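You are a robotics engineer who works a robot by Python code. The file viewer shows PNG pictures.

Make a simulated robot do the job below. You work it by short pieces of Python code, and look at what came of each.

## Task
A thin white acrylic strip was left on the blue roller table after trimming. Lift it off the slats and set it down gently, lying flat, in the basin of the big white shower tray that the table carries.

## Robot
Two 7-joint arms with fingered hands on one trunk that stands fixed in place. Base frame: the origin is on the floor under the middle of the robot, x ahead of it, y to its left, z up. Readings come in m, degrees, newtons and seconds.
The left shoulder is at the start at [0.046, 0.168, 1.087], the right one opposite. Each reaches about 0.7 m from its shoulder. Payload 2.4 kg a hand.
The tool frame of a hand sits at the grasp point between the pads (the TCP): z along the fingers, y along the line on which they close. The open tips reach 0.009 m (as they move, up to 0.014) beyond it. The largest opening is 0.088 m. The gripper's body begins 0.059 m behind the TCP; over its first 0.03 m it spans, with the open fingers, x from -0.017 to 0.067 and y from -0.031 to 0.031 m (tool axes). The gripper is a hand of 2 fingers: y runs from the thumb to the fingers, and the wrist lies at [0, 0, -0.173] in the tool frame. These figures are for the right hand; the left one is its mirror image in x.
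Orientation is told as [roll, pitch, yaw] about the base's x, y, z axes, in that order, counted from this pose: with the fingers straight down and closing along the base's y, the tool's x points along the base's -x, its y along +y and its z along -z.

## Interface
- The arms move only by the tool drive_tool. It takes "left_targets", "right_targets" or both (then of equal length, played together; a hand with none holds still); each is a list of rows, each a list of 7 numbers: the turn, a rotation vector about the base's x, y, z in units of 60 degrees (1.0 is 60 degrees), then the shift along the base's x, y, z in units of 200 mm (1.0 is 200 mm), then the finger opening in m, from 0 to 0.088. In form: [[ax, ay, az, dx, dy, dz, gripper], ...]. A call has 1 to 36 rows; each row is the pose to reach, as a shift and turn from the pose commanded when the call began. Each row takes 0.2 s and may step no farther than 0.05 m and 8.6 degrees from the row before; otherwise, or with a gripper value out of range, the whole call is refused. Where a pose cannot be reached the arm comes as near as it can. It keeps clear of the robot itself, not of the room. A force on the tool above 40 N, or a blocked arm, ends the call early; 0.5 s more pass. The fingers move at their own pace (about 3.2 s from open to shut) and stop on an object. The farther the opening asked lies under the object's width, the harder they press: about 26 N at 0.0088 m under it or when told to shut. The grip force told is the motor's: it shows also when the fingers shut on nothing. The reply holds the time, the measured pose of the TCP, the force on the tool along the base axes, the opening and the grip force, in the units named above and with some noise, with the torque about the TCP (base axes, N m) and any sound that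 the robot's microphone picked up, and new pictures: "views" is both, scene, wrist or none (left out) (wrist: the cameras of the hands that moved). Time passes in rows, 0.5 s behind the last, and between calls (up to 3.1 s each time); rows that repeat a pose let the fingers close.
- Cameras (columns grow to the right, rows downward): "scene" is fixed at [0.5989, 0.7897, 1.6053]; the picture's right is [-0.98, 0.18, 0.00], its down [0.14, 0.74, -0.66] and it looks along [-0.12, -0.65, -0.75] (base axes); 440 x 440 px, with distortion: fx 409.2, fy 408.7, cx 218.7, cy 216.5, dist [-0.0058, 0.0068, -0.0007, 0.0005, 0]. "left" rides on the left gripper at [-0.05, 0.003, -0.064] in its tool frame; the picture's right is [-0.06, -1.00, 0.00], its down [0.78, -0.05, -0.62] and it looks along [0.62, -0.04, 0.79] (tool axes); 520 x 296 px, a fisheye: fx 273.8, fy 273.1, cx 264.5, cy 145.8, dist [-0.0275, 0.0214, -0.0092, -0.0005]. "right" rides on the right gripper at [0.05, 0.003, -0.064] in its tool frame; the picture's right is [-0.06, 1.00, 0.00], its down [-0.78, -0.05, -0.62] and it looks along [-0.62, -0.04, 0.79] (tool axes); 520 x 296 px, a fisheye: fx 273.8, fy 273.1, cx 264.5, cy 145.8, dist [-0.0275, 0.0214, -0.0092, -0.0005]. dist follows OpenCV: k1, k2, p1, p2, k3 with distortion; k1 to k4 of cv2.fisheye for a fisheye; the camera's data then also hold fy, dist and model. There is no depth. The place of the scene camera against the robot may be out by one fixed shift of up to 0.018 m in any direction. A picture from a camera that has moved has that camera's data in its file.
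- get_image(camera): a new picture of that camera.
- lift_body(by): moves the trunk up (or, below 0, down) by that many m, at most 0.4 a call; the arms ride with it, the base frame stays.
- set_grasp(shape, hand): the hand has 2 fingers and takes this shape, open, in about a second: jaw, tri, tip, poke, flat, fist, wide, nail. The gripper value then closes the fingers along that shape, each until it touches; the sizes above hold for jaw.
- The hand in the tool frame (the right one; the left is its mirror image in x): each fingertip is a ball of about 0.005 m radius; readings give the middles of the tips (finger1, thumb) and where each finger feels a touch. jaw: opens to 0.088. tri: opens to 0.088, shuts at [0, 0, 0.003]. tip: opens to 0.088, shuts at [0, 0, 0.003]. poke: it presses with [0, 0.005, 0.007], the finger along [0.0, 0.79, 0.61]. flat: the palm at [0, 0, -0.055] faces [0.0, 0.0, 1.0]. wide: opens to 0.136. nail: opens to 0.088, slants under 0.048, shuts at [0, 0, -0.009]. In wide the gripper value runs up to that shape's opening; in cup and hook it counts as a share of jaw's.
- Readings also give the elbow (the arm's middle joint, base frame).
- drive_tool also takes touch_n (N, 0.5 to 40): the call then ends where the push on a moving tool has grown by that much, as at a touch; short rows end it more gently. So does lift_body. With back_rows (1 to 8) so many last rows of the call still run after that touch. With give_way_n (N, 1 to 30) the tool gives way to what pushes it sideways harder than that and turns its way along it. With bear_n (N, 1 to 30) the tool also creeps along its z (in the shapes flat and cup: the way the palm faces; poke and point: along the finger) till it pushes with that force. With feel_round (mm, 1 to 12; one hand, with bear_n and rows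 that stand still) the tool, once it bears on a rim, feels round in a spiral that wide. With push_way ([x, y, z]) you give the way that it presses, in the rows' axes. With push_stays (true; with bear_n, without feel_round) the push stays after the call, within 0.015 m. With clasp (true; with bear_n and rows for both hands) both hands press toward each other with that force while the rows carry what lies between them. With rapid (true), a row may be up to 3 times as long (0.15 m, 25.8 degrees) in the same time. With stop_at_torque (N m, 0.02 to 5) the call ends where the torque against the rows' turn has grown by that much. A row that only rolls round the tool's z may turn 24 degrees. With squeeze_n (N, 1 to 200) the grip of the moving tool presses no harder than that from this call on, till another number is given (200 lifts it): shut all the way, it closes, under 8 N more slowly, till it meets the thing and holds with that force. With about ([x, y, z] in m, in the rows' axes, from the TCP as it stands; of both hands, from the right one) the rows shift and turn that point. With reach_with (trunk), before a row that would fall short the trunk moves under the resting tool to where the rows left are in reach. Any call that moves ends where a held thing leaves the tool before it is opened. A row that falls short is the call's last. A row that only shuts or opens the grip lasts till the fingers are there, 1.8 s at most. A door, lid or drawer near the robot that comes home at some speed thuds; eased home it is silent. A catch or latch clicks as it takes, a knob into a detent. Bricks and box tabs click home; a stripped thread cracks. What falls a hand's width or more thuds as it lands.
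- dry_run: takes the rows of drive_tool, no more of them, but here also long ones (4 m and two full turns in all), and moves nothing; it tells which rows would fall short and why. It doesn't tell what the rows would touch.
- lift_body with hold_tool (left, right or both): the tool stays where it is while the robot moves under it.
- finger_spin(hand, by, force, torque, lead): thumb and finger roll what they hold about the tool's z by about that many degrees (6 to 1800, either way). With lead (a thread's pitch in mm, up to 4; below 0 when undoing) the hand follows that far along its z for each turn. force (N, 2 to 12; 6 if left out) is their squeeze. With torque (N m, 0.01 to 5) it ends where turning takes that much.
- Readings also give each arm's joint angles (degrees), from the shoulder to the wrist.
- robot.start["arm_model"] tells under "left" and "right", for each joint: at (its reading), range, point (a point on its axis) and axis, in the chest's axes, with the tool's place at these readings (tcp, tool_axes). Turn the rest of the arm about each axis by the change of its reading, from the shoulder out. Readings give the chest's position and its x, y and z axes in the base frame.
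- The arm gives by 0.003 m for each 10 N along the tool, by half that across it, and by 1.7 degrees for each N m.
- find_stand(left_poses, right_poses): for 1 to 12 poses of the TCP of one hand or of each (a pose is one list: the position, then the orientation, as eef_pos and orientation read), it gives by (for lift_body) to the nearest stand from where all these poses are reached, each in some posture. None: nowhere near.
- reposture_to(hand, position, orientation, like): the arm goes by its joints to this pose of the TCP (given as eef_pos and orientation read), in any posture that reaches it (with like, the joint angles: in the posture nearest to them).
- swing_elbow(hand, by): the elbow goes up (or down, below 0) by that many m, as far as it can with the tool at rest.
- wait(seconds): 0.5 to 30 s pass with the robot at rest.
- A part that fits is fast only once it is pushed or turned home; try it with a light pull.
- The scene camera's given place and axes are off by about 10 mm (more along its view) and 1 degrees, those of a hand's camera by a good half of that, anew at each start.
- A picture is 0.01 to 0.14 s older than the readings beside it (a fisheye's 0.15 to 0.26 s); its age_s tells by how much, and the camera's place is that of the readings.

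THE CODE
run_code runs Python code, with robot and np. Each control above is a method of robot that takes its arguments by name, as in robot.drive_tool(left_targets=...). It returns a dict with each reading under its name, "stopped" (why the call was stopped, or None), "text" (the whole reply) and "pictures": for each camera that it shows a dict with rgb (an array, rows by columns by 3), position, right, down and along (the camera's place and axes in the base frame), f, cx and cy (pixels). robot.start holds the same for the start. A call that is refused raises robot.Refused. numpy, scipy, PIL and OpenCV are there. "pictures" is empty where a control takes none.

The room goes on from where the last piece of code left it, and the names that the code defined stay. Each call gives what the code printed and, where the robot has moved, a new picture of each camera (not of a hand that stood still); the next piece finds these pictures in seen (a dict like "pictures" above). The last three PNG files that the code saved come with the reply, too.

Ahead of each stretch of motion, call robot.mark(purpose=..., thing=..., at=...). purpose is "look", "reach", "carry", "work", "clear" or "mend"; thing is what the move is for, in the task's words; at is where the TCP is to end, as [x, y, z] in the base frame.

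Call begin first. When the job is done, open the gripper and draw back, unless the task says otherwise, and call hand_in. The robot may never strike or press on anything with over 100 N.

Request:
begin()

```text
The code runs in /workdir/runs/start0.
clock: 0.0
left_eef_pos: [0.3541, 0.3483, 1.1114]
left_orientation: [-0.2, 0.0, 0.1]
left_contact_force: [0.0, -0.1, -0.4]
left_wrist_torque: [0.01, 0.04, 0.01]
left_grip_width: 0.0881
left_grip_force: 0.0
left_shape: jaw
left_fingertips: [[-0.0001, 0.049, 0.0028], [-0.0004, -0.0502, 0.003]]
left_joint angles: [143.6, 68.6, -108.7, 90.7, 107.7, -115.4, 113.3]
left_elbow: [0.1347, 0.4087, 1.1731]
right_eef_pos: [0.3485, -0.0748, 1.0784]
right_orientation: [-0.1, 0.0, 0.0]
right_contact_force: [-0.4, -1.0, -0.2]
right_wrist_torque: [0.01, -0.01, -0.02]
right_grip_width: 0.0881
right_grip_force: 0.1
right_shape: jaw
right_fingertips: [[-0.0001, 0.0488, 0.0036], [-0.0005, -0.049, 0.0037]]
right_joint angles: [105.6, 32.0, -65.7, 106.8, 107.6, -115.2, -9.6]
right_elbow: [0.2815, -0.2925, 1.1389]
trunk travel left (down, up): [-0.318, 0.532]
chest position: [0.031, 0.001, 1.0885]
chest axes: [[0.9942, -0.0005, -0.1074], [0.0004, 1.0, -0.001], [0.1074, 0.0009, 0.9942]]
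at 0 s; pictures: scene, right, left
```

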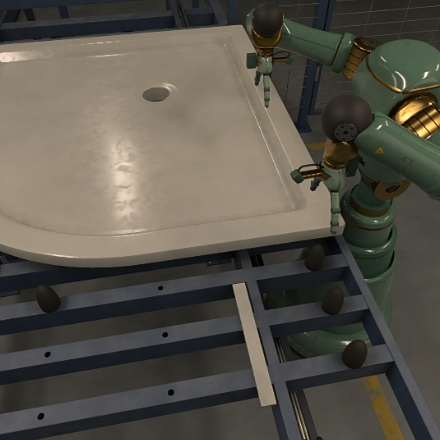

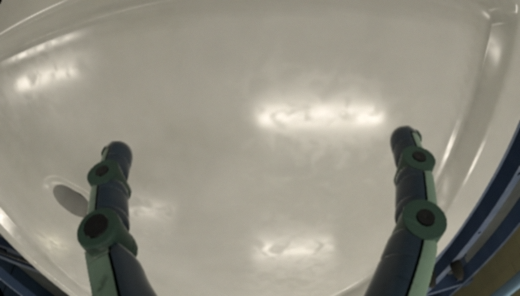

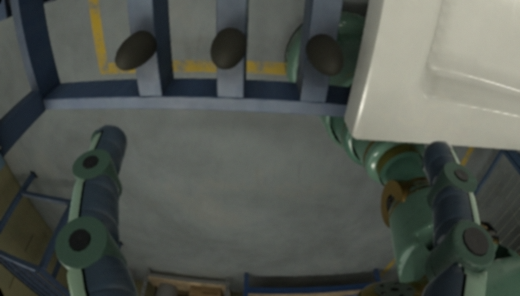

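```python
import cv2, json
from PIL import Image
s=robot.start
print(s.keys())
for k,p in s['pictures'].items():
    print(k,{a:b for a,b in p.items() if a!='rgb'})
print(s['arm_model'])
def save(rgb,name,scale=3,box=None):
    im=Image.fromarray(np.asarray(rgb).astype(np.uint8))
    if box: im=im.crop(box)
    im=im.resize((int(im.width*scale),int(im.height*scale)),Image.BICUBIC); im.save(name)
save(s['pictures']['scene']['rgb'],'scene.png',2.5)
save(s['pictures']['scene']['rgb'],'scene_c.png',5,(190,240,400,440))
save(s['pictures']['left']['rgb'],'left.png',2.5)
```

```text
dict_keys(['stopped', 'text', 'clock', 'left_eef_pos', 'left_orientation', 'left_contact_force', 'left_wrist_torque', 'left_grip_width', 'left_grip_force', 'left_shape', 'left_fingertips', 'left_joint angles', 'left_elbow', 'right_eef_pos', 'right_orientation', 'right_contact_force', 'right_wrist_torque', 'right_grip_width', 'right_grip_force', 'right_shape', 'right_fingertips', 'right_joint angles', 'right_elbow', 'trunk travel left (down, up)', 'chest position', 'chest axes', 'pictures', 'arm_model'])
scene {'position': array([0.5989, 0.7897, 1.6053]), 'right': array([-0.9833,  0.1821,  0.    ]), 'down': array([ 0.1362,  0.7353, -0.6639]), 'along': array([-0.1209, -0.6528, -0.7478]), 'f': 409.2, 'cx': 218.7, 'cy': 216.5, 'fy': 408.7, 'dist': array([-0.0058,  0.0068, -0.0007,  0.0005,  0.    ]), 'model': 'radial', 'age_s': 0.041}
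right {'position': array([ 0.3001, -0.0706,  1.142 ]), 'right': array([ 0.0621,  0.9981, -0.0021]), 'down': array([ 0.7846, -0.0475,  0.6181]), 'along': array([ 0.6167, -0.04  , -0.7861]), 'f': 273.8, 'cx': 264.5, 'cy': 145.8, 'fy': 273.1, 'dist': array([-0.0275,  0.0214, -0.0092, -0.0005]), 'model': 'fisheye', 'age_s': 0.183}
left {'position': array([0.4045, 0.3496, 1.1774]), 'right': array([ 6.060e-02, -9.981e-01, -4.000e-04]), 'down': array([-0.7839, -0.0479,  0.6191]), 'along': array([-0.618 , -0.0372, -0.7853]), 'f': 273.8, 'cx': 264.5, 'cy': 145.8, 'fy': 273.1, 'dist': array([-0.0275,  0.0214, -0.0092, -0.0005]), 'model': 'fisheye', 'age_s': 0.222}
{'left': {'at': [143.59, 68.58, -108.73, 90.69, 107.69, -115.44, 113.27], 'range': [[-66.0, 170.0], [-23.0, 147.0], [-147.0, 147.0], [2.0, 144.0], [-164.0, 164.0], [-115.0, 115.0], [-172.0, 172.0]], 'point': [[0.0162, 0.1027, 0.0002], [0.0162, 0.1668, 0.0003], [0.0337, 0.2423, 0.0242], [0.096, 0.4089, 0.0945], [0.1642, 0.4058, 0.1441], [0.2962, 0.3451, 0.232], [0.3022, 0.3452, 0.1773]], 'axis': [[0.0001, -1.0, -0.0009], [-0.8068, -0.0006, 0.5908], [-0.2157, -0.9307, -0.2955], [0.5875, 0.1181, -0.8006], [-0.7773, 0.3575, -0.5177], [-0.393, -0.9185, -0.0443], [-0.1098, -0.0009, 0.994]], 'slides': [False, False, False, False, False, False, False], 'tcp': [0.3152, 0.3453, 0.06], 'tool_axes': [[-0.994, 0.0004, -0.1098], [0.0003, 1.0, 0.001], [0.1098, 0.0009, -0.994]]}, 'right': {'at': [105.65, 32.0, -65.72, 106.76, 107.6, -115.16, -9.56], 'range': [[-66.0, 170.0], [-23.0, 147.0], [-147.0, 147.0], [2.0, 144.0], [-164.0, 164.0], [-115.0, 115.0], [-172.0, 172.0]], 'point': [[0.0162, -0.1048, 0.0], [0.0163, -0.1689, -0.0001], [0.0824, -0.2119, 0.0187], [0.2465, -0.291, 0.0769], [0.279, -0.2275, 0.1223], [0.2963, -0.076, 0.1968],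 [0.3024, -0.076, 0.1421]], 'axis': [[0.0001, -1.0, -0.0009], [0.273, 0.0009, -0.962], [0.8159, -0.53, 0.231], [-0.4584, -0.3495, 0.8171], [0.1021, 0.8926, 0.4391], [0.9801, -0.1657, 0.1089], [0.1104, 0.0, -0.9939]], 'slides': [False, False, False, False, False, False, False], 'tcp': [0.3154, -0.076, 0.0247], 'tool_axes': [[-0.9939, -0.0004, -0.1104], [-0.0004, 1.0, -0.0001], [0.1104, 0.0, -0.9939]]}}
at 0 s; pictures: scene.png, scene_c.png, left.png
```

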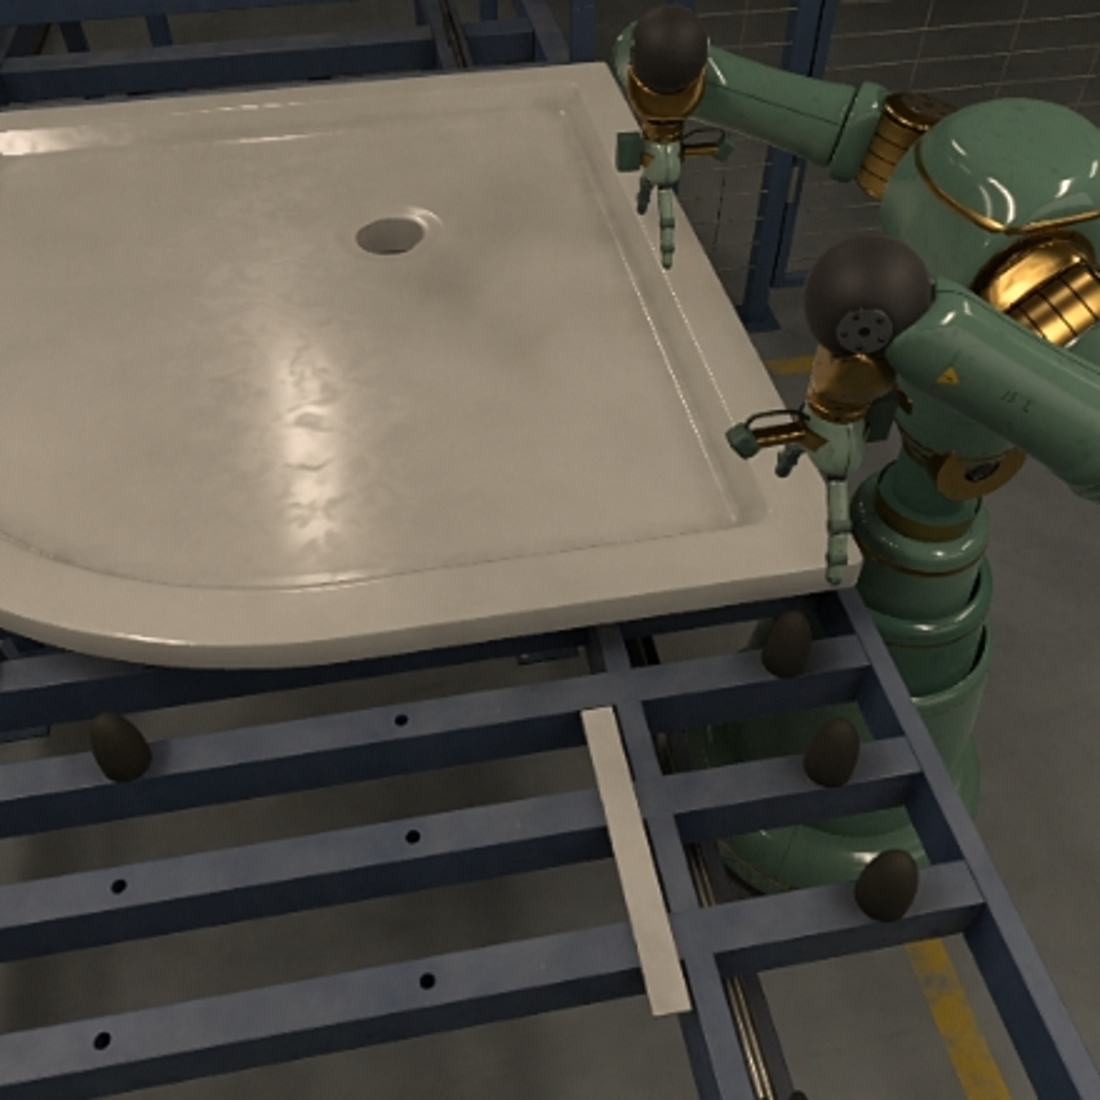

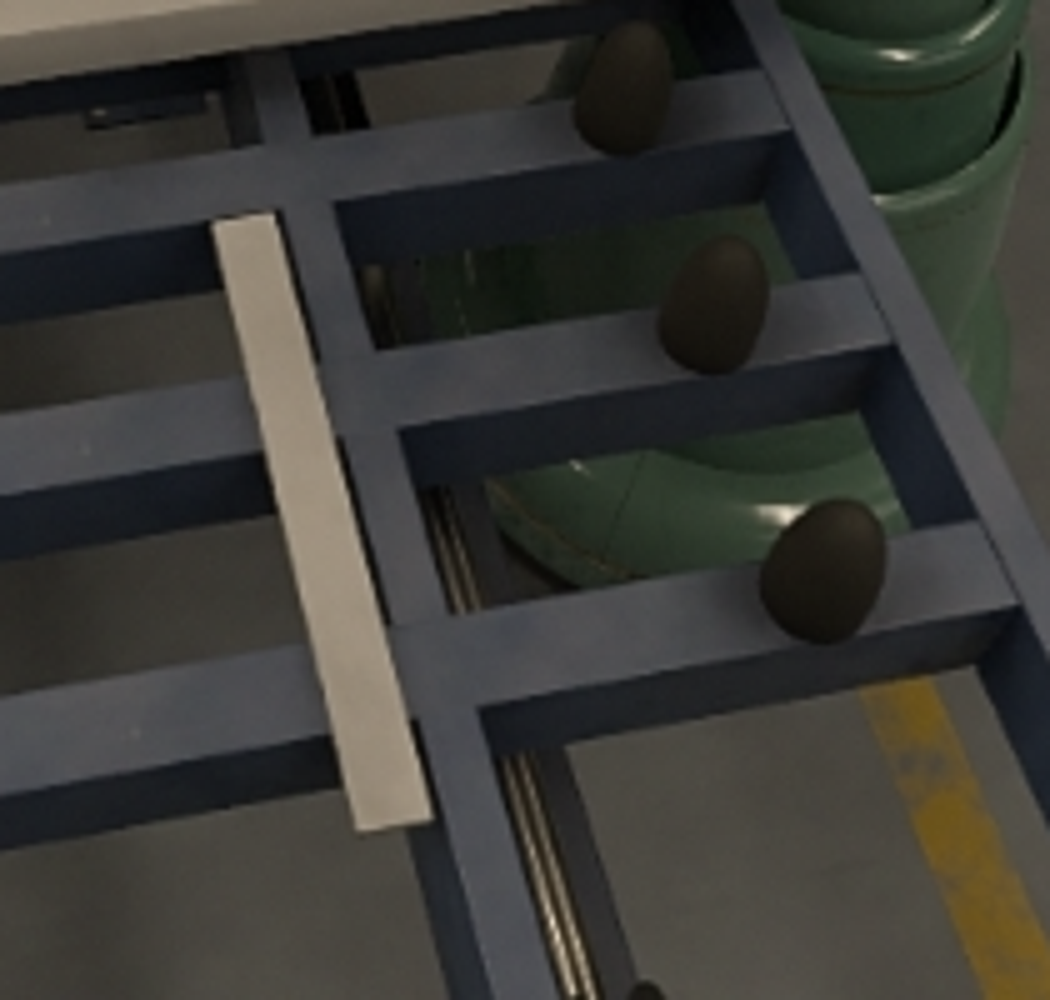

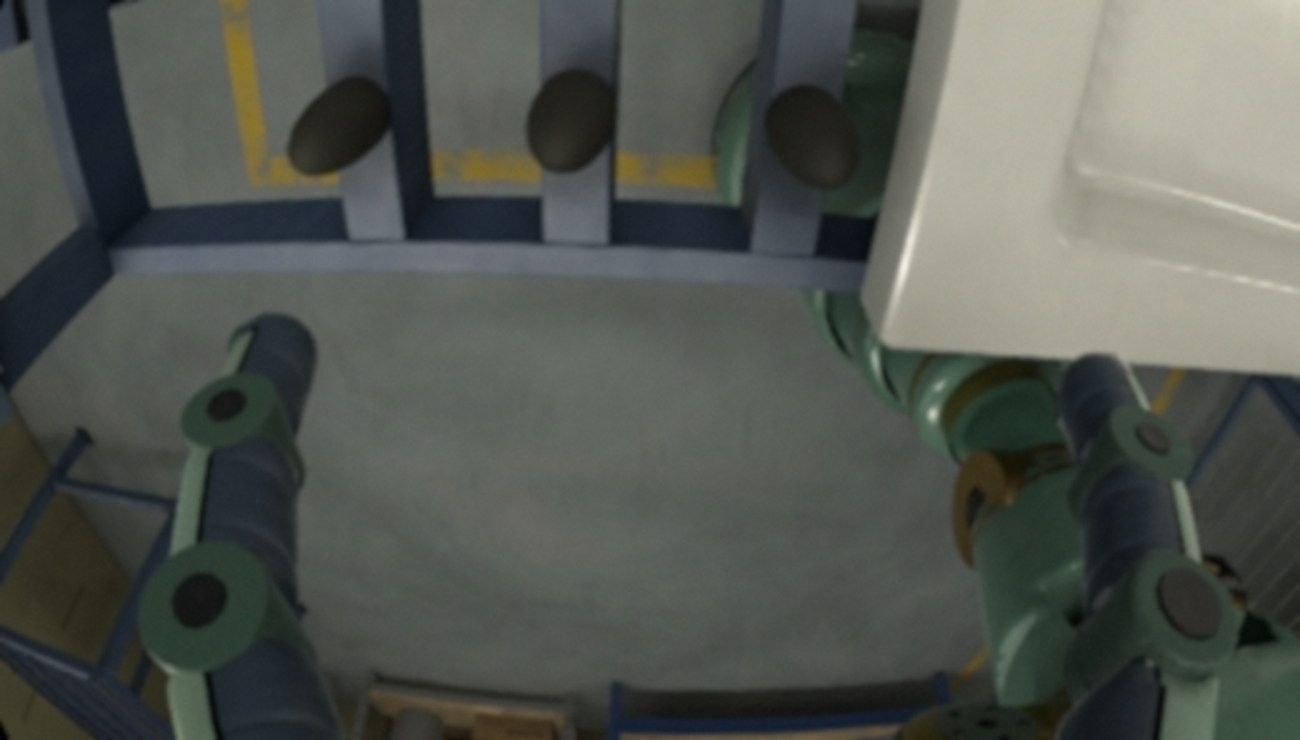

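```python
def ray(p,u,v):
    K=np.array([[p['f'],0,p['cx']],[0,p.get('fy',p['f']),p['cy']],[0,0,1.]])
    pt=np.array([[[u,v]]],float)
    if p['model']=='fisheye': q=cv2.fisheye.undistortPoints(pt,K,np.array(p['dist'],float))
    else: q=cv2.undistortPoints(pt,K,np.array(p['dist'],float))
    x,y=q.ravel()
    d=x*p['right']+y*p['down']+p['along']
    return np.array(p['position']),d/np.linalg.norm(d)
def proj(p,X):
    X=np.atleast_2d(X)-p['position']
    c=np.stack([X@p['right'],X@p['down'],X@p['along']],1)
    K=np.array([[p['f'],0,p['cx']],[0,p.get('fy',p['f']),p['cy']],[0,0,1.]])
    if p['model']=='fisheye': q,_=cv2.fisheye.projectPoints(c[:,None,:],np.zeros(3),np.zeros(3),K,np.array(p['dist'],float))
    else: q,_=cv2.projectPoints(c,np.zeros(3),np.zeros(3),K,np.array(p['dist'],float))
    return q.reshape(-1,2)
def tri(*rs):
    A=np.zeros((3,3));b=np.zeros(3)
    for o,d in rs:
        M=np.eye(3)-np.outer(d,d);A+=M;b+=M@o
    X=np.linalg.solve(A,b)
    return X,[np.linalg.norm(np.cross(X-o,d)) for o,d in rs]
def onz(p,u,v,z):
    o,d=ray(p,u,v);return o+d*(z-o[2])/d[2]
np.set_printoptions(precision=4,suppress=True)
S=s['pictures']['scene'];L=s['pictures']['left'];R_=s['pictures']['right']
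f=lambda a,k=2.5:((a[0]+.5)/k-.5,(a[1]+.5)/k-.5)
for a,b in [((963,862),(405,238)),((983,902),(349,238)),((905,738),(608,243)),((921,772),(544,241)),((857,635),(815,255)),((871,666),(751,250)),((862,553),(885,345)),((886,885),(340,125)),((832,751),(571,120)),((787,644),(812,136)),((737,522),(1080,172)),((768,515),(1062,243))]:
    print(tri(ray(S,*f(a)),ray(L,*f(b))))
print('drain',tri(ray(S,*f((390,236))),ray(R_,71,199)))
# finger tips in scene
for h in('left','right'):
    P=np.array(s[h+'_eef_pos'])
    for t in s[h+'_fingertips']:
        X=P+np.array([-t[0],t[1],-t[2]])
        print(h,X,(proj(S,X)+.5)*2.5-.5,(proj(s['pictures'][h],X)+.5)*2.5-.5)
save(R_['rgb'],'right.png',2.5)
```

```text
(array([0.2046, 0.5007, 0.81  ]), [np.float64(0.002858710700850893), np.float64(0.0028587107008508582)])
(array([0.2081, 0.5371, 0.8176]), [np.float64(0.0032883025441569607), np.float64(0.0032883025441569555)])
(array([0.1922, 0.3718, 0.787 ]), [np.float64(0.0029253830729170567), np.float64(0.0029253830729171083)])
(array([0.1977, 0.412 , 0.7976]), [np.float64(0.00287395843936023), np.float64(0.0028739584393603365)])
(array([0.166 , 0.2206, 0.7367]), [np.float64(0.003020566834571756), np.float64(0.0030205668345717872)])
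(array([0.1775, 0.2735, 0.7581]), [np.float64(0.0030159380470521154), np.float64(0.00301593804705204)])
(array([0.1753, 0.1998, 0.8516]), [np.float64(0.0025237807449241755), np.float64(0.0025237807449240957)])
(array([0.2904, 0.5189, 0.8433]), [np.float64(0.005594560444203147), np.float64(0.005594560444203205)])
(array([0.284 , 0.3924, 0.8275]), [np.float64(0.007274936784549802), np.float64(0.007274936784549784)])
(array([0.2721, 0.2549, 0.7948]), [np.float64(0.00881435169710722), np.float64(0.008814351697107127)])
(array([0.2865, 0.1039, 0.8299]), [np.float64(0.018542920200288054), np.float64(0.01854292020028805)])
(array([ 0.0715, -0.2092,  0.4518]), [np.float64(0.0036462420687055795), np.float64(0.003646242068705713)])
drain (array([ 0.5864, -0.4185,  0.8869]), [np.float64(0.015128098799801128), np.float64(0.015128098799801254)])
left [0.3542 0.3973 1.1086] [[810.8249 554.2326]] [[291.1777 325.4446]]
left [0.3545 0.2981 1.1084] [[761.1896 450.1638]] [[1007.4645  357.7315]]
right [ 0.3486 -0.026   1.0748] [[651.5946 241.9624]] [[1023.5213  322.8745]]
right [ 0.349  -0.1238  1.0747] [[626.9123 189.0088]] [[301.4447 360.177 ]]
at 0 s; pictures: right.png
```

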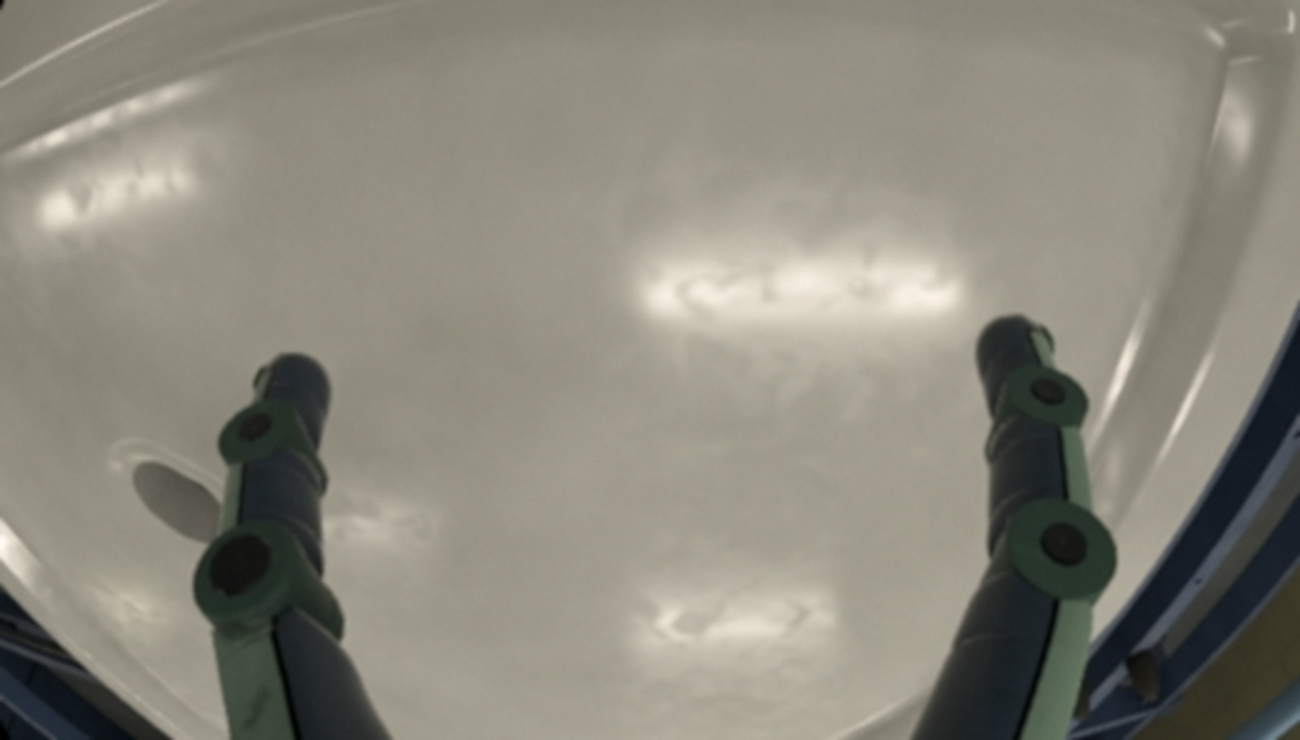

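```python
def avg(cam,n=6):
    rs=[robot.get_image(camera=cam) for i in range(n)]
    ps=[r['pictures'][cam] for r in rs]
    p=dict(ps[0]);p['rgb']=np.mean([q['rgb'].astype(float) for q in ps],0)
    for k in('position','right','down','along'): p[k]=np.mean([q[k] for q in ps],0)
    return p,rs
S0,rs=avg('scene');L0,_=avg('left',4);R0,_=avg('right',4)
print(rs[-1]['text'])
from PIL import ImageDraw
def crop(p,box,k=8,gain=1.0,gamma=1.0,pts=None,step=10):
    a=np.clip(255*(np.asarray(p['rgb'],float)*gain/255)**gamma,0,255).astype(np.uint8)
    im=Image.fromarray(a).crop(box);im=im.resize((im.width*k,im.height*k),Image.BICUBIC)
    d=ImageDraw.Draw(im)
    for u in range((box[0]//step+1)*step,box[2],step):
        x=(u-box[0]+.5)*k;d.line([x,0,x,8],fill='yellow');d.text((x+2,8),str(u),fill='yellow')
    for v in range((box[1]//step+1)*step,box[3],step):
        y=(v-box[1]+.5)*k;d.line([0,y,8,y],fill='yellow');d.text((10,y-5),str(v),fill='yellow')
    if pts is not None:
        for u,v in pts:
            x=(u-box[0]+.5)*k;y=(v-box[1]+.5)*k
            d.line([x-5,y,x+5,y],fill='red');d.line([x,y-5,x,y+5],fill='red')
    return im
crop(S0,(280,150,380,280),8,1.3,0.8).save('a.png')
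crop(S0,(225,10,305,120),8,1.3,0.8).save('b.png')
crop(S0,(220,270,400,420),6,1.3,0.8).save('c.png')
print(L0['position'],R0['position'])
```

```text
taken
[0.4045 0.3496 1.1774] [ 0.3001 -0.0706  1.142 ]
at 0 s; pictures: a.png, b.png, c.png
```

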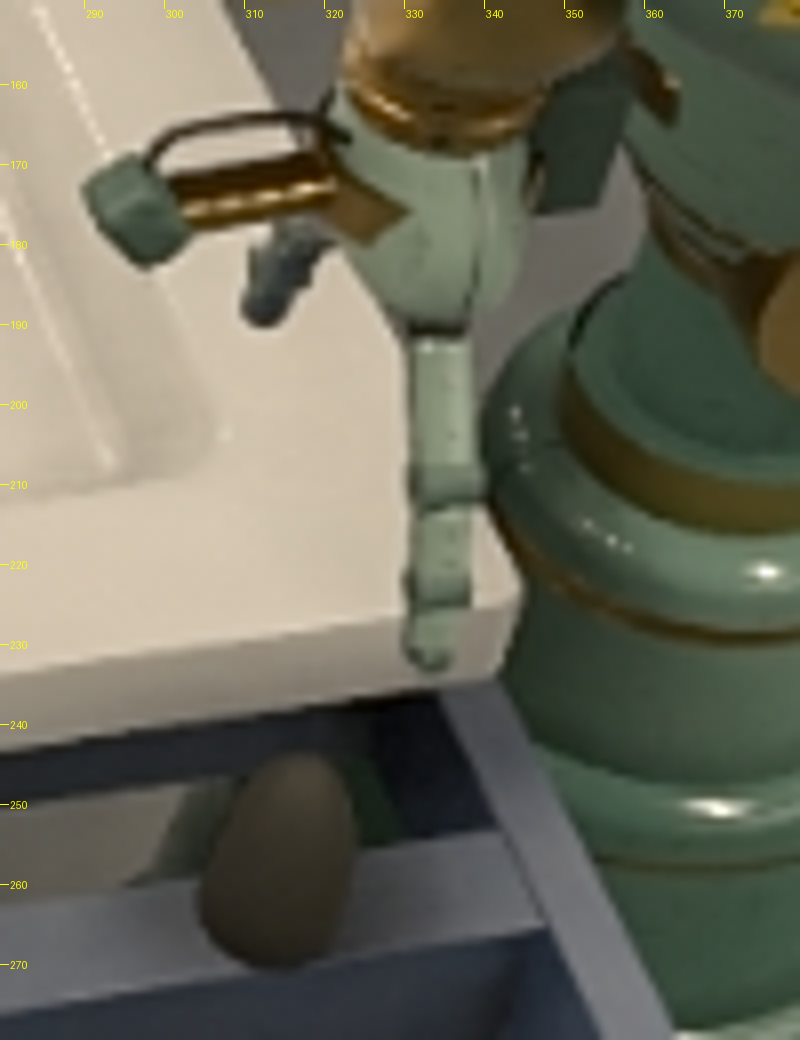

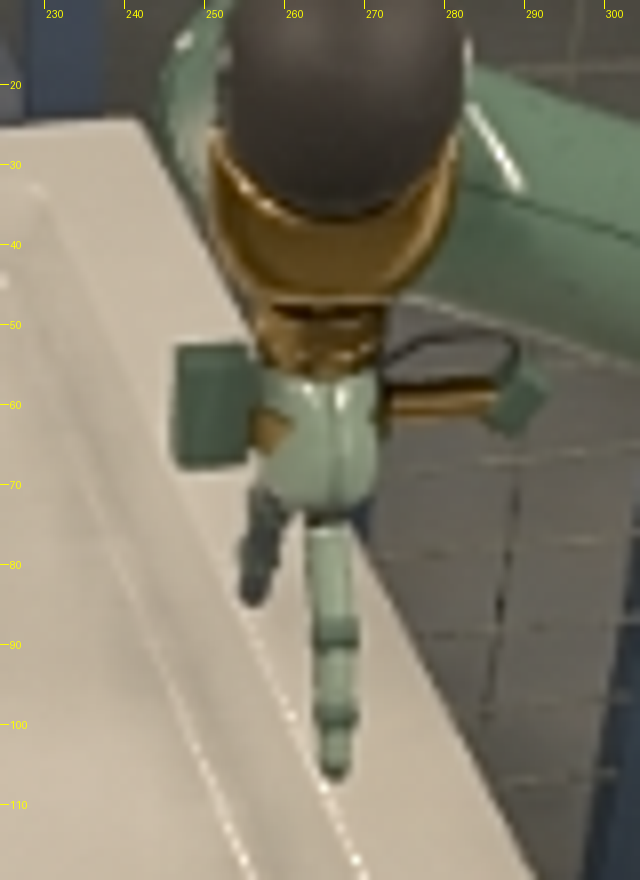

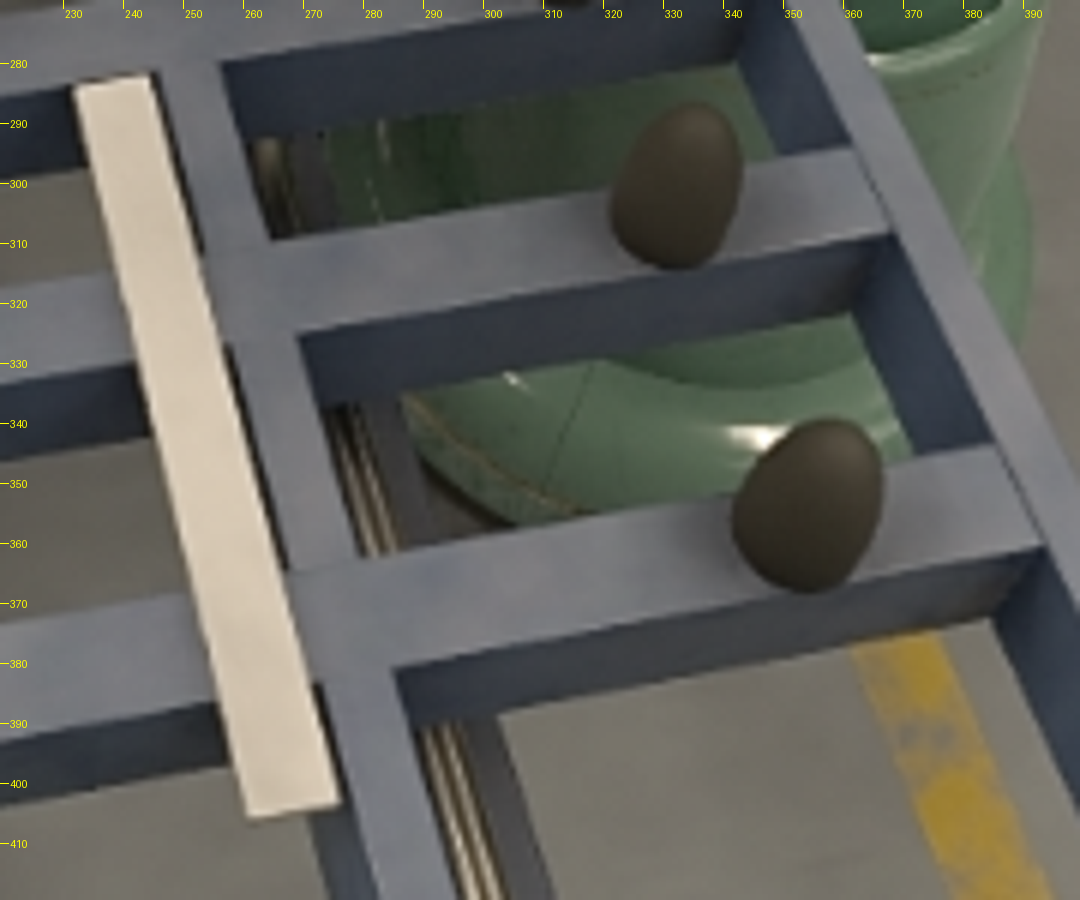

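```python
crop(L0,(40,20,260,180),5,1.3,0.8).save('a.png')
crop(L0,(270,20,490,200),5,1.3,0.8).save('b.png')
crop(S0,(0,230,250,440),4,1.3,0.8).save('c.png')
```

```text
at 0 s; pictures: a.png, b.png, c.png
```

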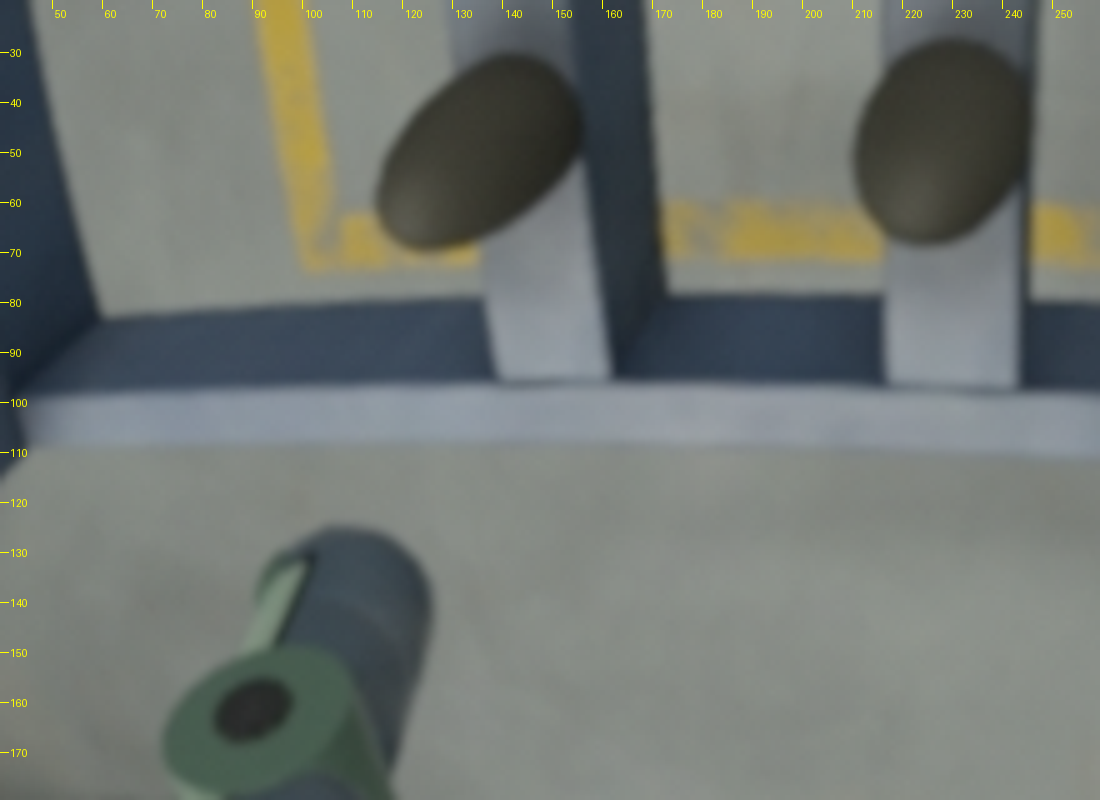

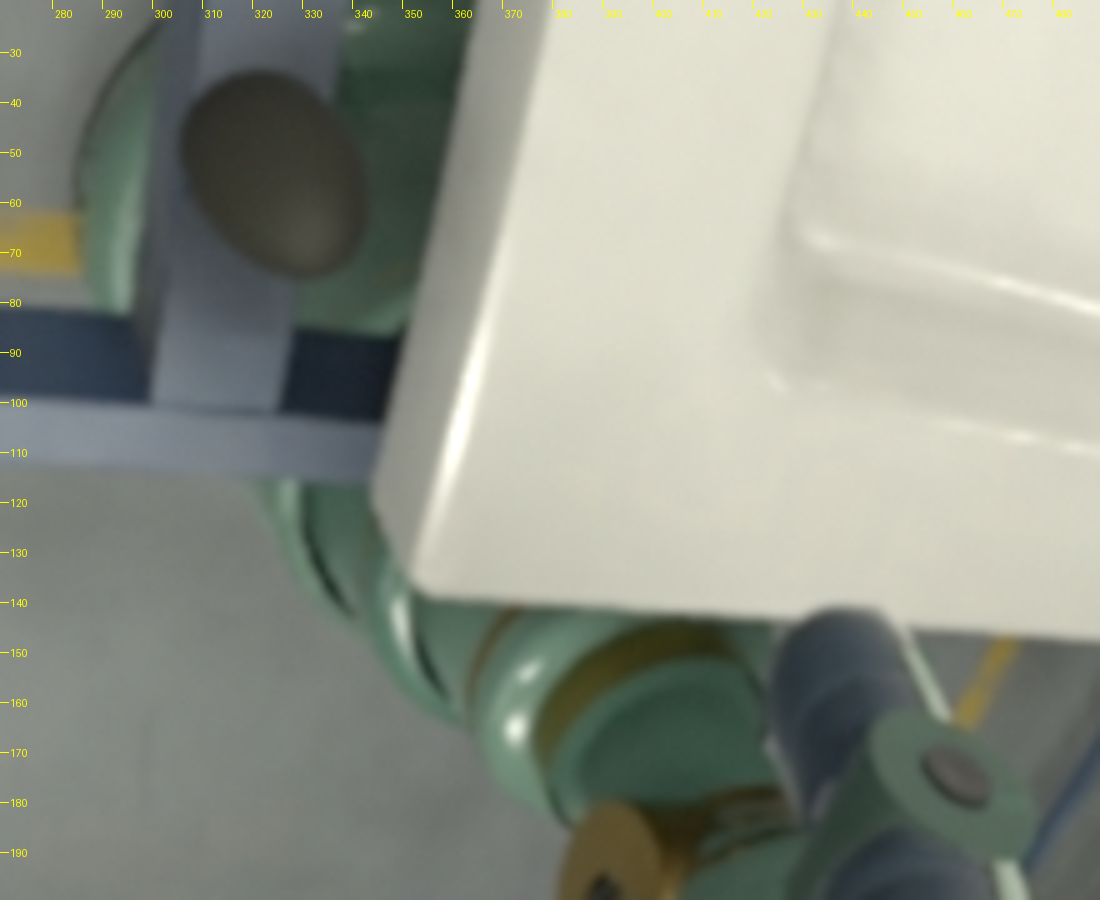

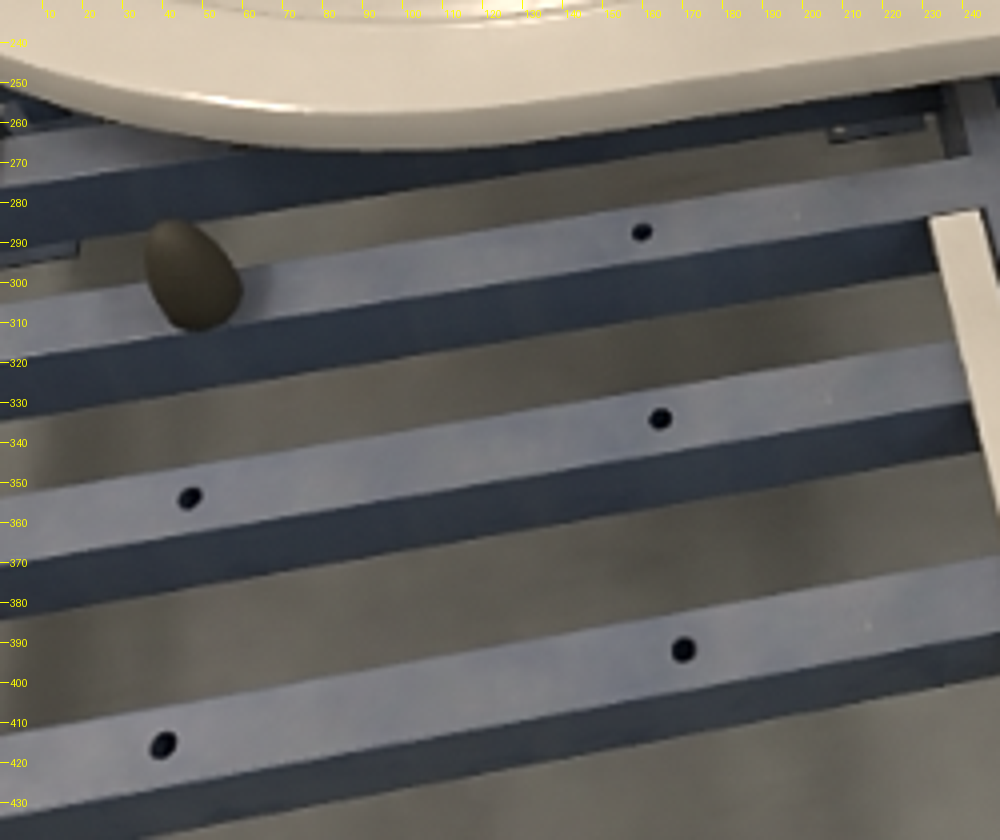

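```python
from scipy.optimize import least_squares
from scipy.spatial.transform import Rotation as Rot
def corr(p,c):
    # c: shift (cam axes, m), rotvec (cam axes, rad)
    M=np.stack([p['right'],p['down'],p['along']],1)
    q=dict(p);q['position']=p['position']+M@c[:3]
    M2=M@Rot.from_rotvec(c[3:6]).as_matrix()
    q['right'],q['down'],q['along']=M2.T
    return q
PL=np.array(s['left_eef_pos']);PR=np.array(s['right_eef_pos'])
R0m=np.diag([-1.,1,-1])
def toolR(o): return Rot.from_euler('xyz',o,degrees=True).as_matrix()@R0m
tl=lambda t:PL+toolR(s['left_orientation'])@np.array(t)
tr=lambda t:PR+toolR(s['right_orientation'])@np.array(t)
F=[0,.049,.003];T=[0,-.05,.003]
sl_s=[(342,253.5),(348,266),(361,294.2),(368.2,308.5),(384.8,343.5),(393.5,360.7)]
sl_l=[(325.2,102.2),(299.8,100.8),(243.3,97.2),(217,96.5),(162,95.5),(139.2,95.8)]
holes=[(160,287.5),(164.7,334.2),(170.4,392),(47,354),(40.3,415.8)]
def res(x):
    cs,cl,cr=x[:6],x[6:12],x[12:18];z=x[18]
    Sc,Lc,Rc=corr(S0,cs),corr(L0,cl),corr(R0,cr)
    r=[cs[:3]/[.012,.012,.016],cs[3:]/np.radians(.8),cl[:3]/[.004,.004,.007],cl[3:]/np.radians(.5),cr[:3]/[.004,.004,.007],cr[3:]/np.radians(.5)]
    r.append((proj(Sc,[tl(F),tl(T),tr(F),tr(T)])-[(333.2,230.2),(312.3,187.3),(266.3,104.9),(256.1,83.2)]).ravel()/.6)
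    r.append((proj(Lc,[tl(F),tl(T)])-[(109,141),(440,157)]).ravel()/2.5)
    r.append((proj(Rc,[tr(F),tr(T)])-[(405,140),(117.5,155)]).ravel()/2.5)
    X=np.array([onz(Sc,*a,z) for a in sl_s])
    r.append((proj(Lc,X)-sl_l).ravel()/1.0)
    H=np.array([onz(Sc,*a,z) for a in holes])
    r.append([(np.linalg.norm(H[1]-H[0])-np.linalg.norm(H[2]-H[1]))/.002, (np.linalg.norm(H[3]-H[1])-np.linalg.norm(H[4]-H[2]))/.001,(np.linalg.norm(H[3]-H[4])-np.linalg.norm(H[1]-H[2]))/.001])
    return np.concatenate(r)
x0=np.zeros(19);x0[18]=.8
o=least_squares(res,x0,x_scale=.01);x=o.x
print(x, '\n',o.fun.round(1)); print('sd',np.sqrt(np.diag(np.linalg.inv(o.jac.T@o.jac))))
cs,cl,cr=x[:6],x[6:12],x[12:18];zt=x[18]
Sc,Lc,Rc=corr(S0,cs),corr(L0,cl),corr(R0,cr)
print(np.array([onz(Sc,*a,zt) for a in sl_s+holes]))
strip_s=[(231.8,283.7),(244.4,281.8),(276.2,403.3),(260.8,405.7)]
C=np.array([onz(Sc,*a,zt+.003) for a in strip_s]);print(C,C.mean(0),[np.linalg.norm(C[i]-C[i-1]) for i in range(4)])
print('tray top',tri(ray(Sc,344.7,223.5),ray(Lc,352.5,137)),'bot',tri(ray(Sc,341.5,234.5),ray(Lc,344,119)))
print('drain',tri(ray(Sc,*f((390,236))),ray(Rc,72,200)))
```

```text
[-0.008  -0.0026  0.0031  0.0177 -0.0077  0.0046 -0.0057 -0.004   0.0145
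  0.0011 -0.0033  0.0044  0.0009 -0.0034 -0.0021  0.0014  0.0005  0.0013
  0.8412] 
 [-0.7 -0.2  0.2  1.3 -0.5  0.3 -1.4 -1.   2.1  0.1 -0.4  0.5  0.2 -0.9
 -0.3  0.2  0.1  0.1 -0.3 -0.5  0.   0.9  0.1 -0.6  0.1 -0.   0.   0.2
 -0.4 -0.4  0.1  0.  -0.  -0.2  0.3  0.6 -0.3  0.1  0.1 -0.2  0.1 -0.
 -0.2 -0.3  0.1 -0.1 -1.6 -0.1 -0.4]
sd [0.0052 0.0042 0.0069 0.0054 0.0059 0.0054 0.0011 0.0007 0.001  0.0069
 0.0074 0.0048 0.0012 0.0009 0.0013 0.0086 0.0085 0.0071 0.0052]
[[0.2245 0.262  0.8412]
 [0.2247 0.2983 0.8412]
 [0.2263 0.3737 0.8412]
 [0.2258 0.4091 0.8412]
 [0.2266 0.488  0.8412]
 [0.2259 0.5235 0.8412]
 [0.6504 0.2762 0.8412]
 [0.6505 0.3882 0.8412]
 [0.6508 0.5035 0.8412]
 [0.8799 0.3876 0.8412]
 [0.8803 0.5025 0.8412]]
[[0.4943 0.2976 0.8442]
 [0.4661 0.2979 0.8442]
 [0.4676 0.5586 0.8442]
 [0.4955 0.5576 0.8442]] [0.4808 0.4279 0.8442] [np.float64(0.25994685386178285), np.float64(0.028238278465977016), np.float64(0.2606850249673455), np.float64(0.02791876658845424)]
tray top (array([0.2362, 0.2515, 0.9365]), [np.float64(0.0008902478425273355), np.float64(0.0008902478425272984)]) bot (array([0.2361, 0.2527, 0.9009]), [np.float64(0.0008792781958484359), np.float64(0.000879278195848423)])
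drain (array([ 0.5981, -0.44  ,  0.889 ]), [np.float64(0.0010692064653374704), np.float64(0.001069206465337343)])
at 0 s; pictures: none, as the robot has not moved
```

```python
print(robot.find_stand(left_poses=[[.481,.428,.838,0,0,-90],[.481,.428,.99,0,0,-90],[.48,-.01,.99,0,0,-90],[.48,-.01,.895,0,0,-90]]))
def row(rv,d,g): return [*(np.array(rv,float)/60),*(np.array(d,float)/.2),g]
for tgt in([.481,.428,.92],):
    rows=[row([0,0,-90],np.array(t)-PL,.04) for t in(tgt,[.481,.428,.838],[.481,.428,.99],[.48,-.01,.99],[.48,-.01,.895])]
    print(robot.dry_run(left_targets=rows)['text'])
for a in [(737,522),(600,542),(400,577),(300,587),(660,340),(565,112)]:
    print(a,onz(Sc,*f(a),.9),onz(Sc,*f(a),.9365))
# top view
def topview(p,z,xr,yr,res=.001):
    xs=np.arange(xr[1],xr[0],-res);ys=np.arange(yr[1],yr[0],-res)
    X,Y=np.meshgrid(xs,ys,indexing='ij')
    uv=proj(p,np.stack([X.ravel(),Y.ravel(),np.full(X.size,z)],1)).reshape(*X.shape,2).astype(np.float32)
    im=Image.fromarray(np.clip(cv2.remap(np.asarray(p['rgb'],np.float32),uv[...,0],uv[...,1],cv2.INTER_CUBIC)*1.25,0,255).astype(np.uint8))
    d=ImageDraw.Draw(im);st=.1 if res>=.001 else .02
    for v in np.arange(np.ceil(xr[0]/st)*st,xr[1],st): d.line([0,(xr[1]-v)/res,10,(xr[1]-v)/res],fill='red');d.text((12,(xr[1]-v)/res-5),'%.2f'%v,fill='red')
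    for v in np.arange(np.ceil(yr[0]/st)*st,yr[1],st): d.line([(yr[1]-v)/res,0,(yr[1]-v)/res,10],fill='red');d.text(((yr[1]-v)/res,12),'%.2f'%v,fill='red')
    return im
topview(Sc,.9,(.15,.95),(-.6,.4)).save('a.png')
topview(Sc,.842,(.35,.6),(.26,.6),.0004).save('b.png')
```

```text
{'stopped': None, 'text': 'by: None', 'by': None, 'pictures': {}}
every row is in reach
left fingertips at the last pose, as now bent (base frame): [[0.527, -0.012, 0.894], [0.428, -0.012, 0.894]]
(737, 522) [0.3135 0.154  0.9   ] [0.3286 0.1867 0.9365]
(600, 542) [0.4469 0.1548 0.9   ] [0.4551 0.1874 0.9365]
(400, 577) [0.6347 0.1629 0.9   ] [0.6332 0.1951 0.9365]
(300, 587) [0.7245 0.1579 0.9   ] [0.7184 0.1903 0.9365]
(660, 340) [ 0.3123 -0.1389  0.9   ] [ 0.3275 -0.0911  0.9365]
(565, 112) [ 0.3079 -0.7278  0.9   ] [ 0.3233 -0.6495  0.9365]
at 0 s; pictures: scene, a.png, b.png
```

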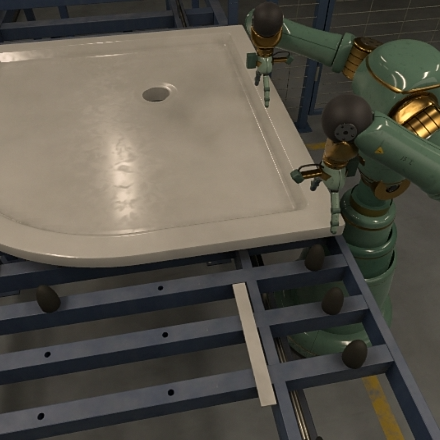

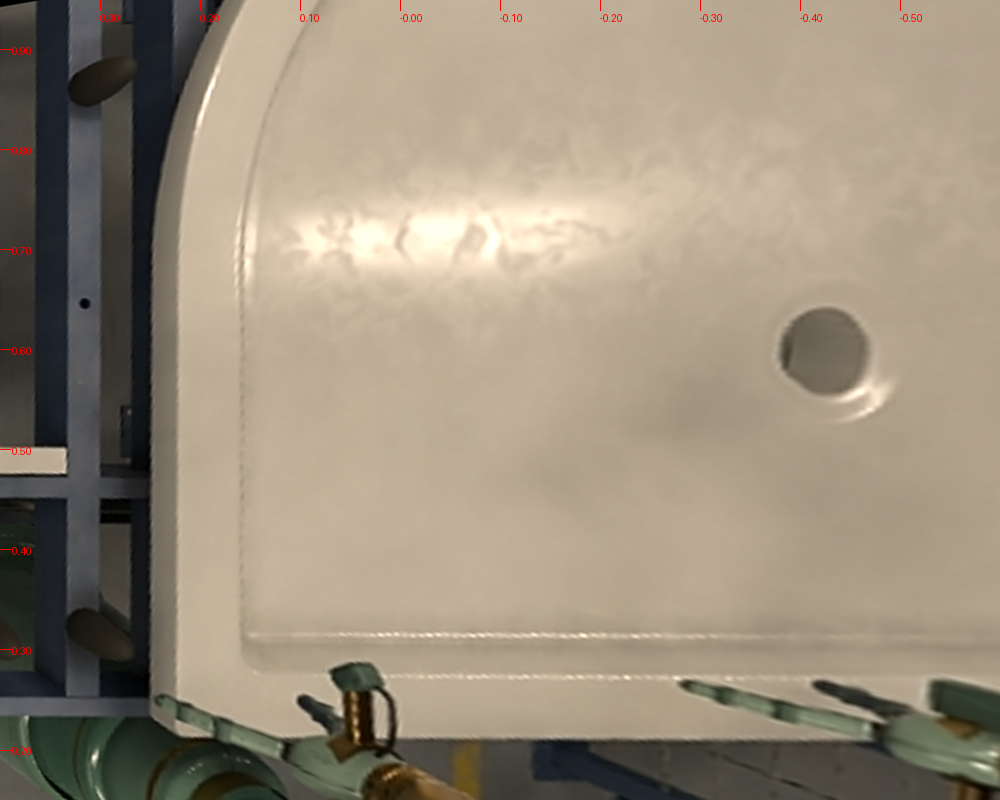

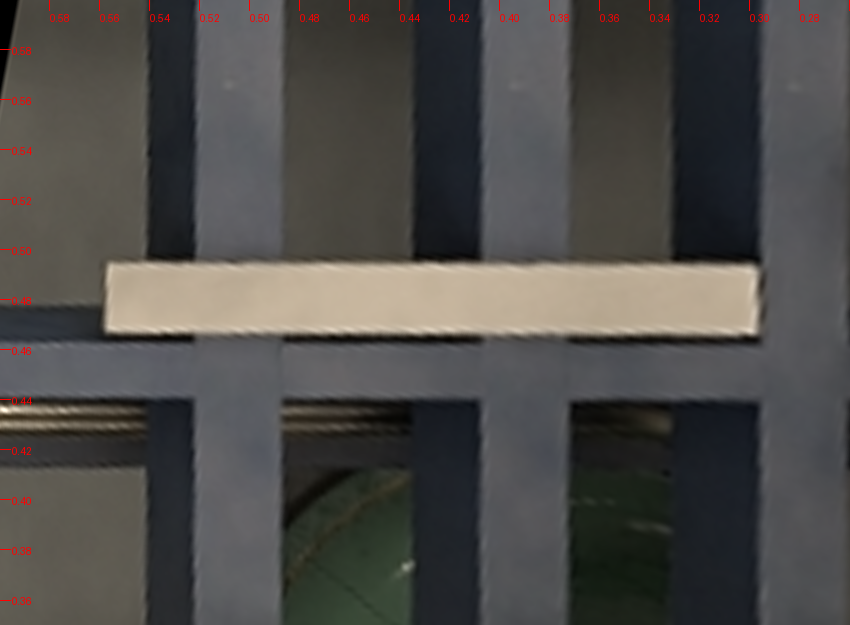

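```python
for p in [[.481,.428,.838,0,0,-90],[.481,.428,.92,0,0,-90],[.481,.428,.99,0,0,-90],[.45,.428,.97,0,0,-90],[.48,-.01,.99,0,0,-90],[.48,-.01,.895,0,0,-90],[.45,-.01,.895,0,0,-90],[.45,-.01,.97,0,0,-90]]:
    print(p,robot.find_stand(left_poses=[p])['text'])
def ease(n):
    t=np.arange(1,n+1)/n;return t*t*(3-2*t)
tgt=np.array([.481,.428,.90])
rows=[row(np.array([0,0,-90])*e,(tgt-PL)*e,.04) for e in ease(18)]+[row([0,0,-90],np.array([.481,.428,.835])-PL,.04)]
print(robot.dry_run(left_targets=rows))
```

```text
[0.481, 0.428, 0.838, 0, 0, -90] by: -0.1
[0.481, 0.428, 0.92, 0, 0, -90] by: None
[0.481, 0.428, 0.99, 0, 0, -90] by: None
[0.45, 0.428, 0.97, 0, 0, -90] by: 0.0
[0.48, -0.01, 0.99, 0, 0, -90] by: 0.0
[0.48, -0.01, 0.895, 0, 0, -90] by: -0.1
[0.45, -0.01, 0.895, 0, 0, -90] by: -0.1
[0.45, -0.01, 0.97, 0, 0, -90] by: 0.0
{'stopped': None, 'text': 'every row is in reach\nleft fingertips at the last pose, as now bent (base frame): [[0.528, 0.426, 0.834], [0.429, 0.426, 0.834]]', 'every row is in reach': '', 'left fingertips at the last pose, as now bent (base frame)': [[0.528, 0.426, 0.834], [0.429, 0.426, 0.834]], 'pictures': {}}
at 0 s; pictures: scene
```

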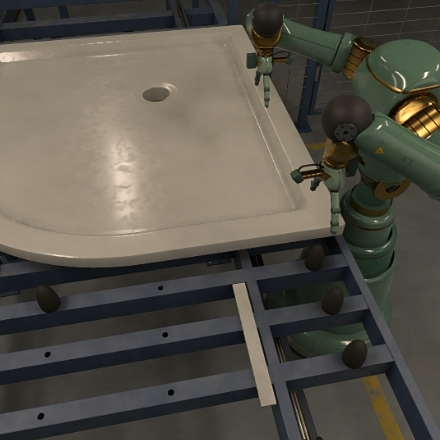

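```python
am=s['arm_model']['left']
def fk(q,st=s,am=am):
    Rm=np.eye(3);t=np.zeros(3);pts=[]
    for i in range(7):
        p=np.array(am['point'][i]);a=np.array(am['axis'][i]);pts.append(Rm@p+t)
        Ri=Rot.from_rotvec(a/np.linalg.norm(a)*np.radians(q[i]-am['at'][i])).as_matrix()
        t=t+Rm@(p-Ri@p);Rm=Rm@Ri
    Cx=np.array(st['chest axes']).T;c=np.array(st['chest position'])
    return c+Cx@(Rm@am['tcp']+t),Cx@Rm@np.array(am['tool_axes']).T,np.array([c+Cx@p for p in pts])
for e in(2,10,20,30,40,50):
    q=list(am['at']);q[3]=e;_,_,pts=fk(q);print(e,np.linalg.norm(pts[5]-pts[1]))
print(pts[1],np.linalg.norm(np.array([.481,.428,.838+.173])-pts[1]))
for xx in(.49,.50,.51,.52,.54):
    tgt=np.array([xx,.428,.90])
    rows=[row(np.array([0,0,-90])*e,(tgt-PL)*e,.04) for e in ease(18)]+[row([0,0,-90],np.array([xx,.428,.835])-PL,.04)]
    print(xx,robot.dry_run(left_targets=rows)['text'])
```

```text
2 0.5208438194881719
10 0.5227768728327601
20 0.5216173472672154
30 0.5164943987157876
40 0.507447240433297
50 0.49454510357821746
[0.0472 0.1678 1.0869] 0.5115132120336734
0.49 every row is in reach
left fingertips at the last pose, as now bent (base frame): [[0.537, 0.426, 0.834], [0.438, 0.426, 0.834]]
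0.5 left hand would fall short: row 19 (row 19: the arm is stretched; short by 0.011 m and 0.0 degrees; the last pose is in reach with the trunk moved by -0.05 m; with reach_with the robot looks for a place from which the rows are in reach)
left fingertips at the last pose, as now bent (base frame): [[0.547, 0.426, 0.834], [0.448, 0.426, 0.834]]
0.51 left hand would fall short: row 17, 18, 19 (row 17: the arm is stretched; short by 0.006 m and 2.0 degrees; the last pose is in reach with the trunk moved by -0.05 m; with reach_with the robot looks for a place from which the rows are in reach)
left fingertips at the last pose, as now bent (base frame): [[0.557, 0.426, 0.834], [0.458, 0.426, 0.834]]
0.52 left hand would fall short: row 16, 17, 18, 19 (row 16: the arm is stretched; short by 0.012 m and 4.0 degrees; the last pose is in reach with the trunk moved by -0.1 m; with reach_with the robot looks for a place from which the rows are in reach)
left fingertips at the last pose, as now bent (base frame): [[0.567, 0.426, 0.834], [0.468, 0.426, 0.834]]
0.54 left hand would fall short: row 14, 15, 16, 17, 18, 19 (row 14: the arm is stretched; short by 0.01 m and 3.0 degrees; no clear posture reaches the last pose from here; it does with the tool turned by [21.0, -21.0, 0.0] degrees about the base axes; with reach_with the robot looks for a place from which the rows are in reach)
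left fingertips at the last pose, as now bent (base frame): [[0.587, 0.426, 0.834], [0.488, 0.426, 0.834]]
at 0 s; pictures: scene
```

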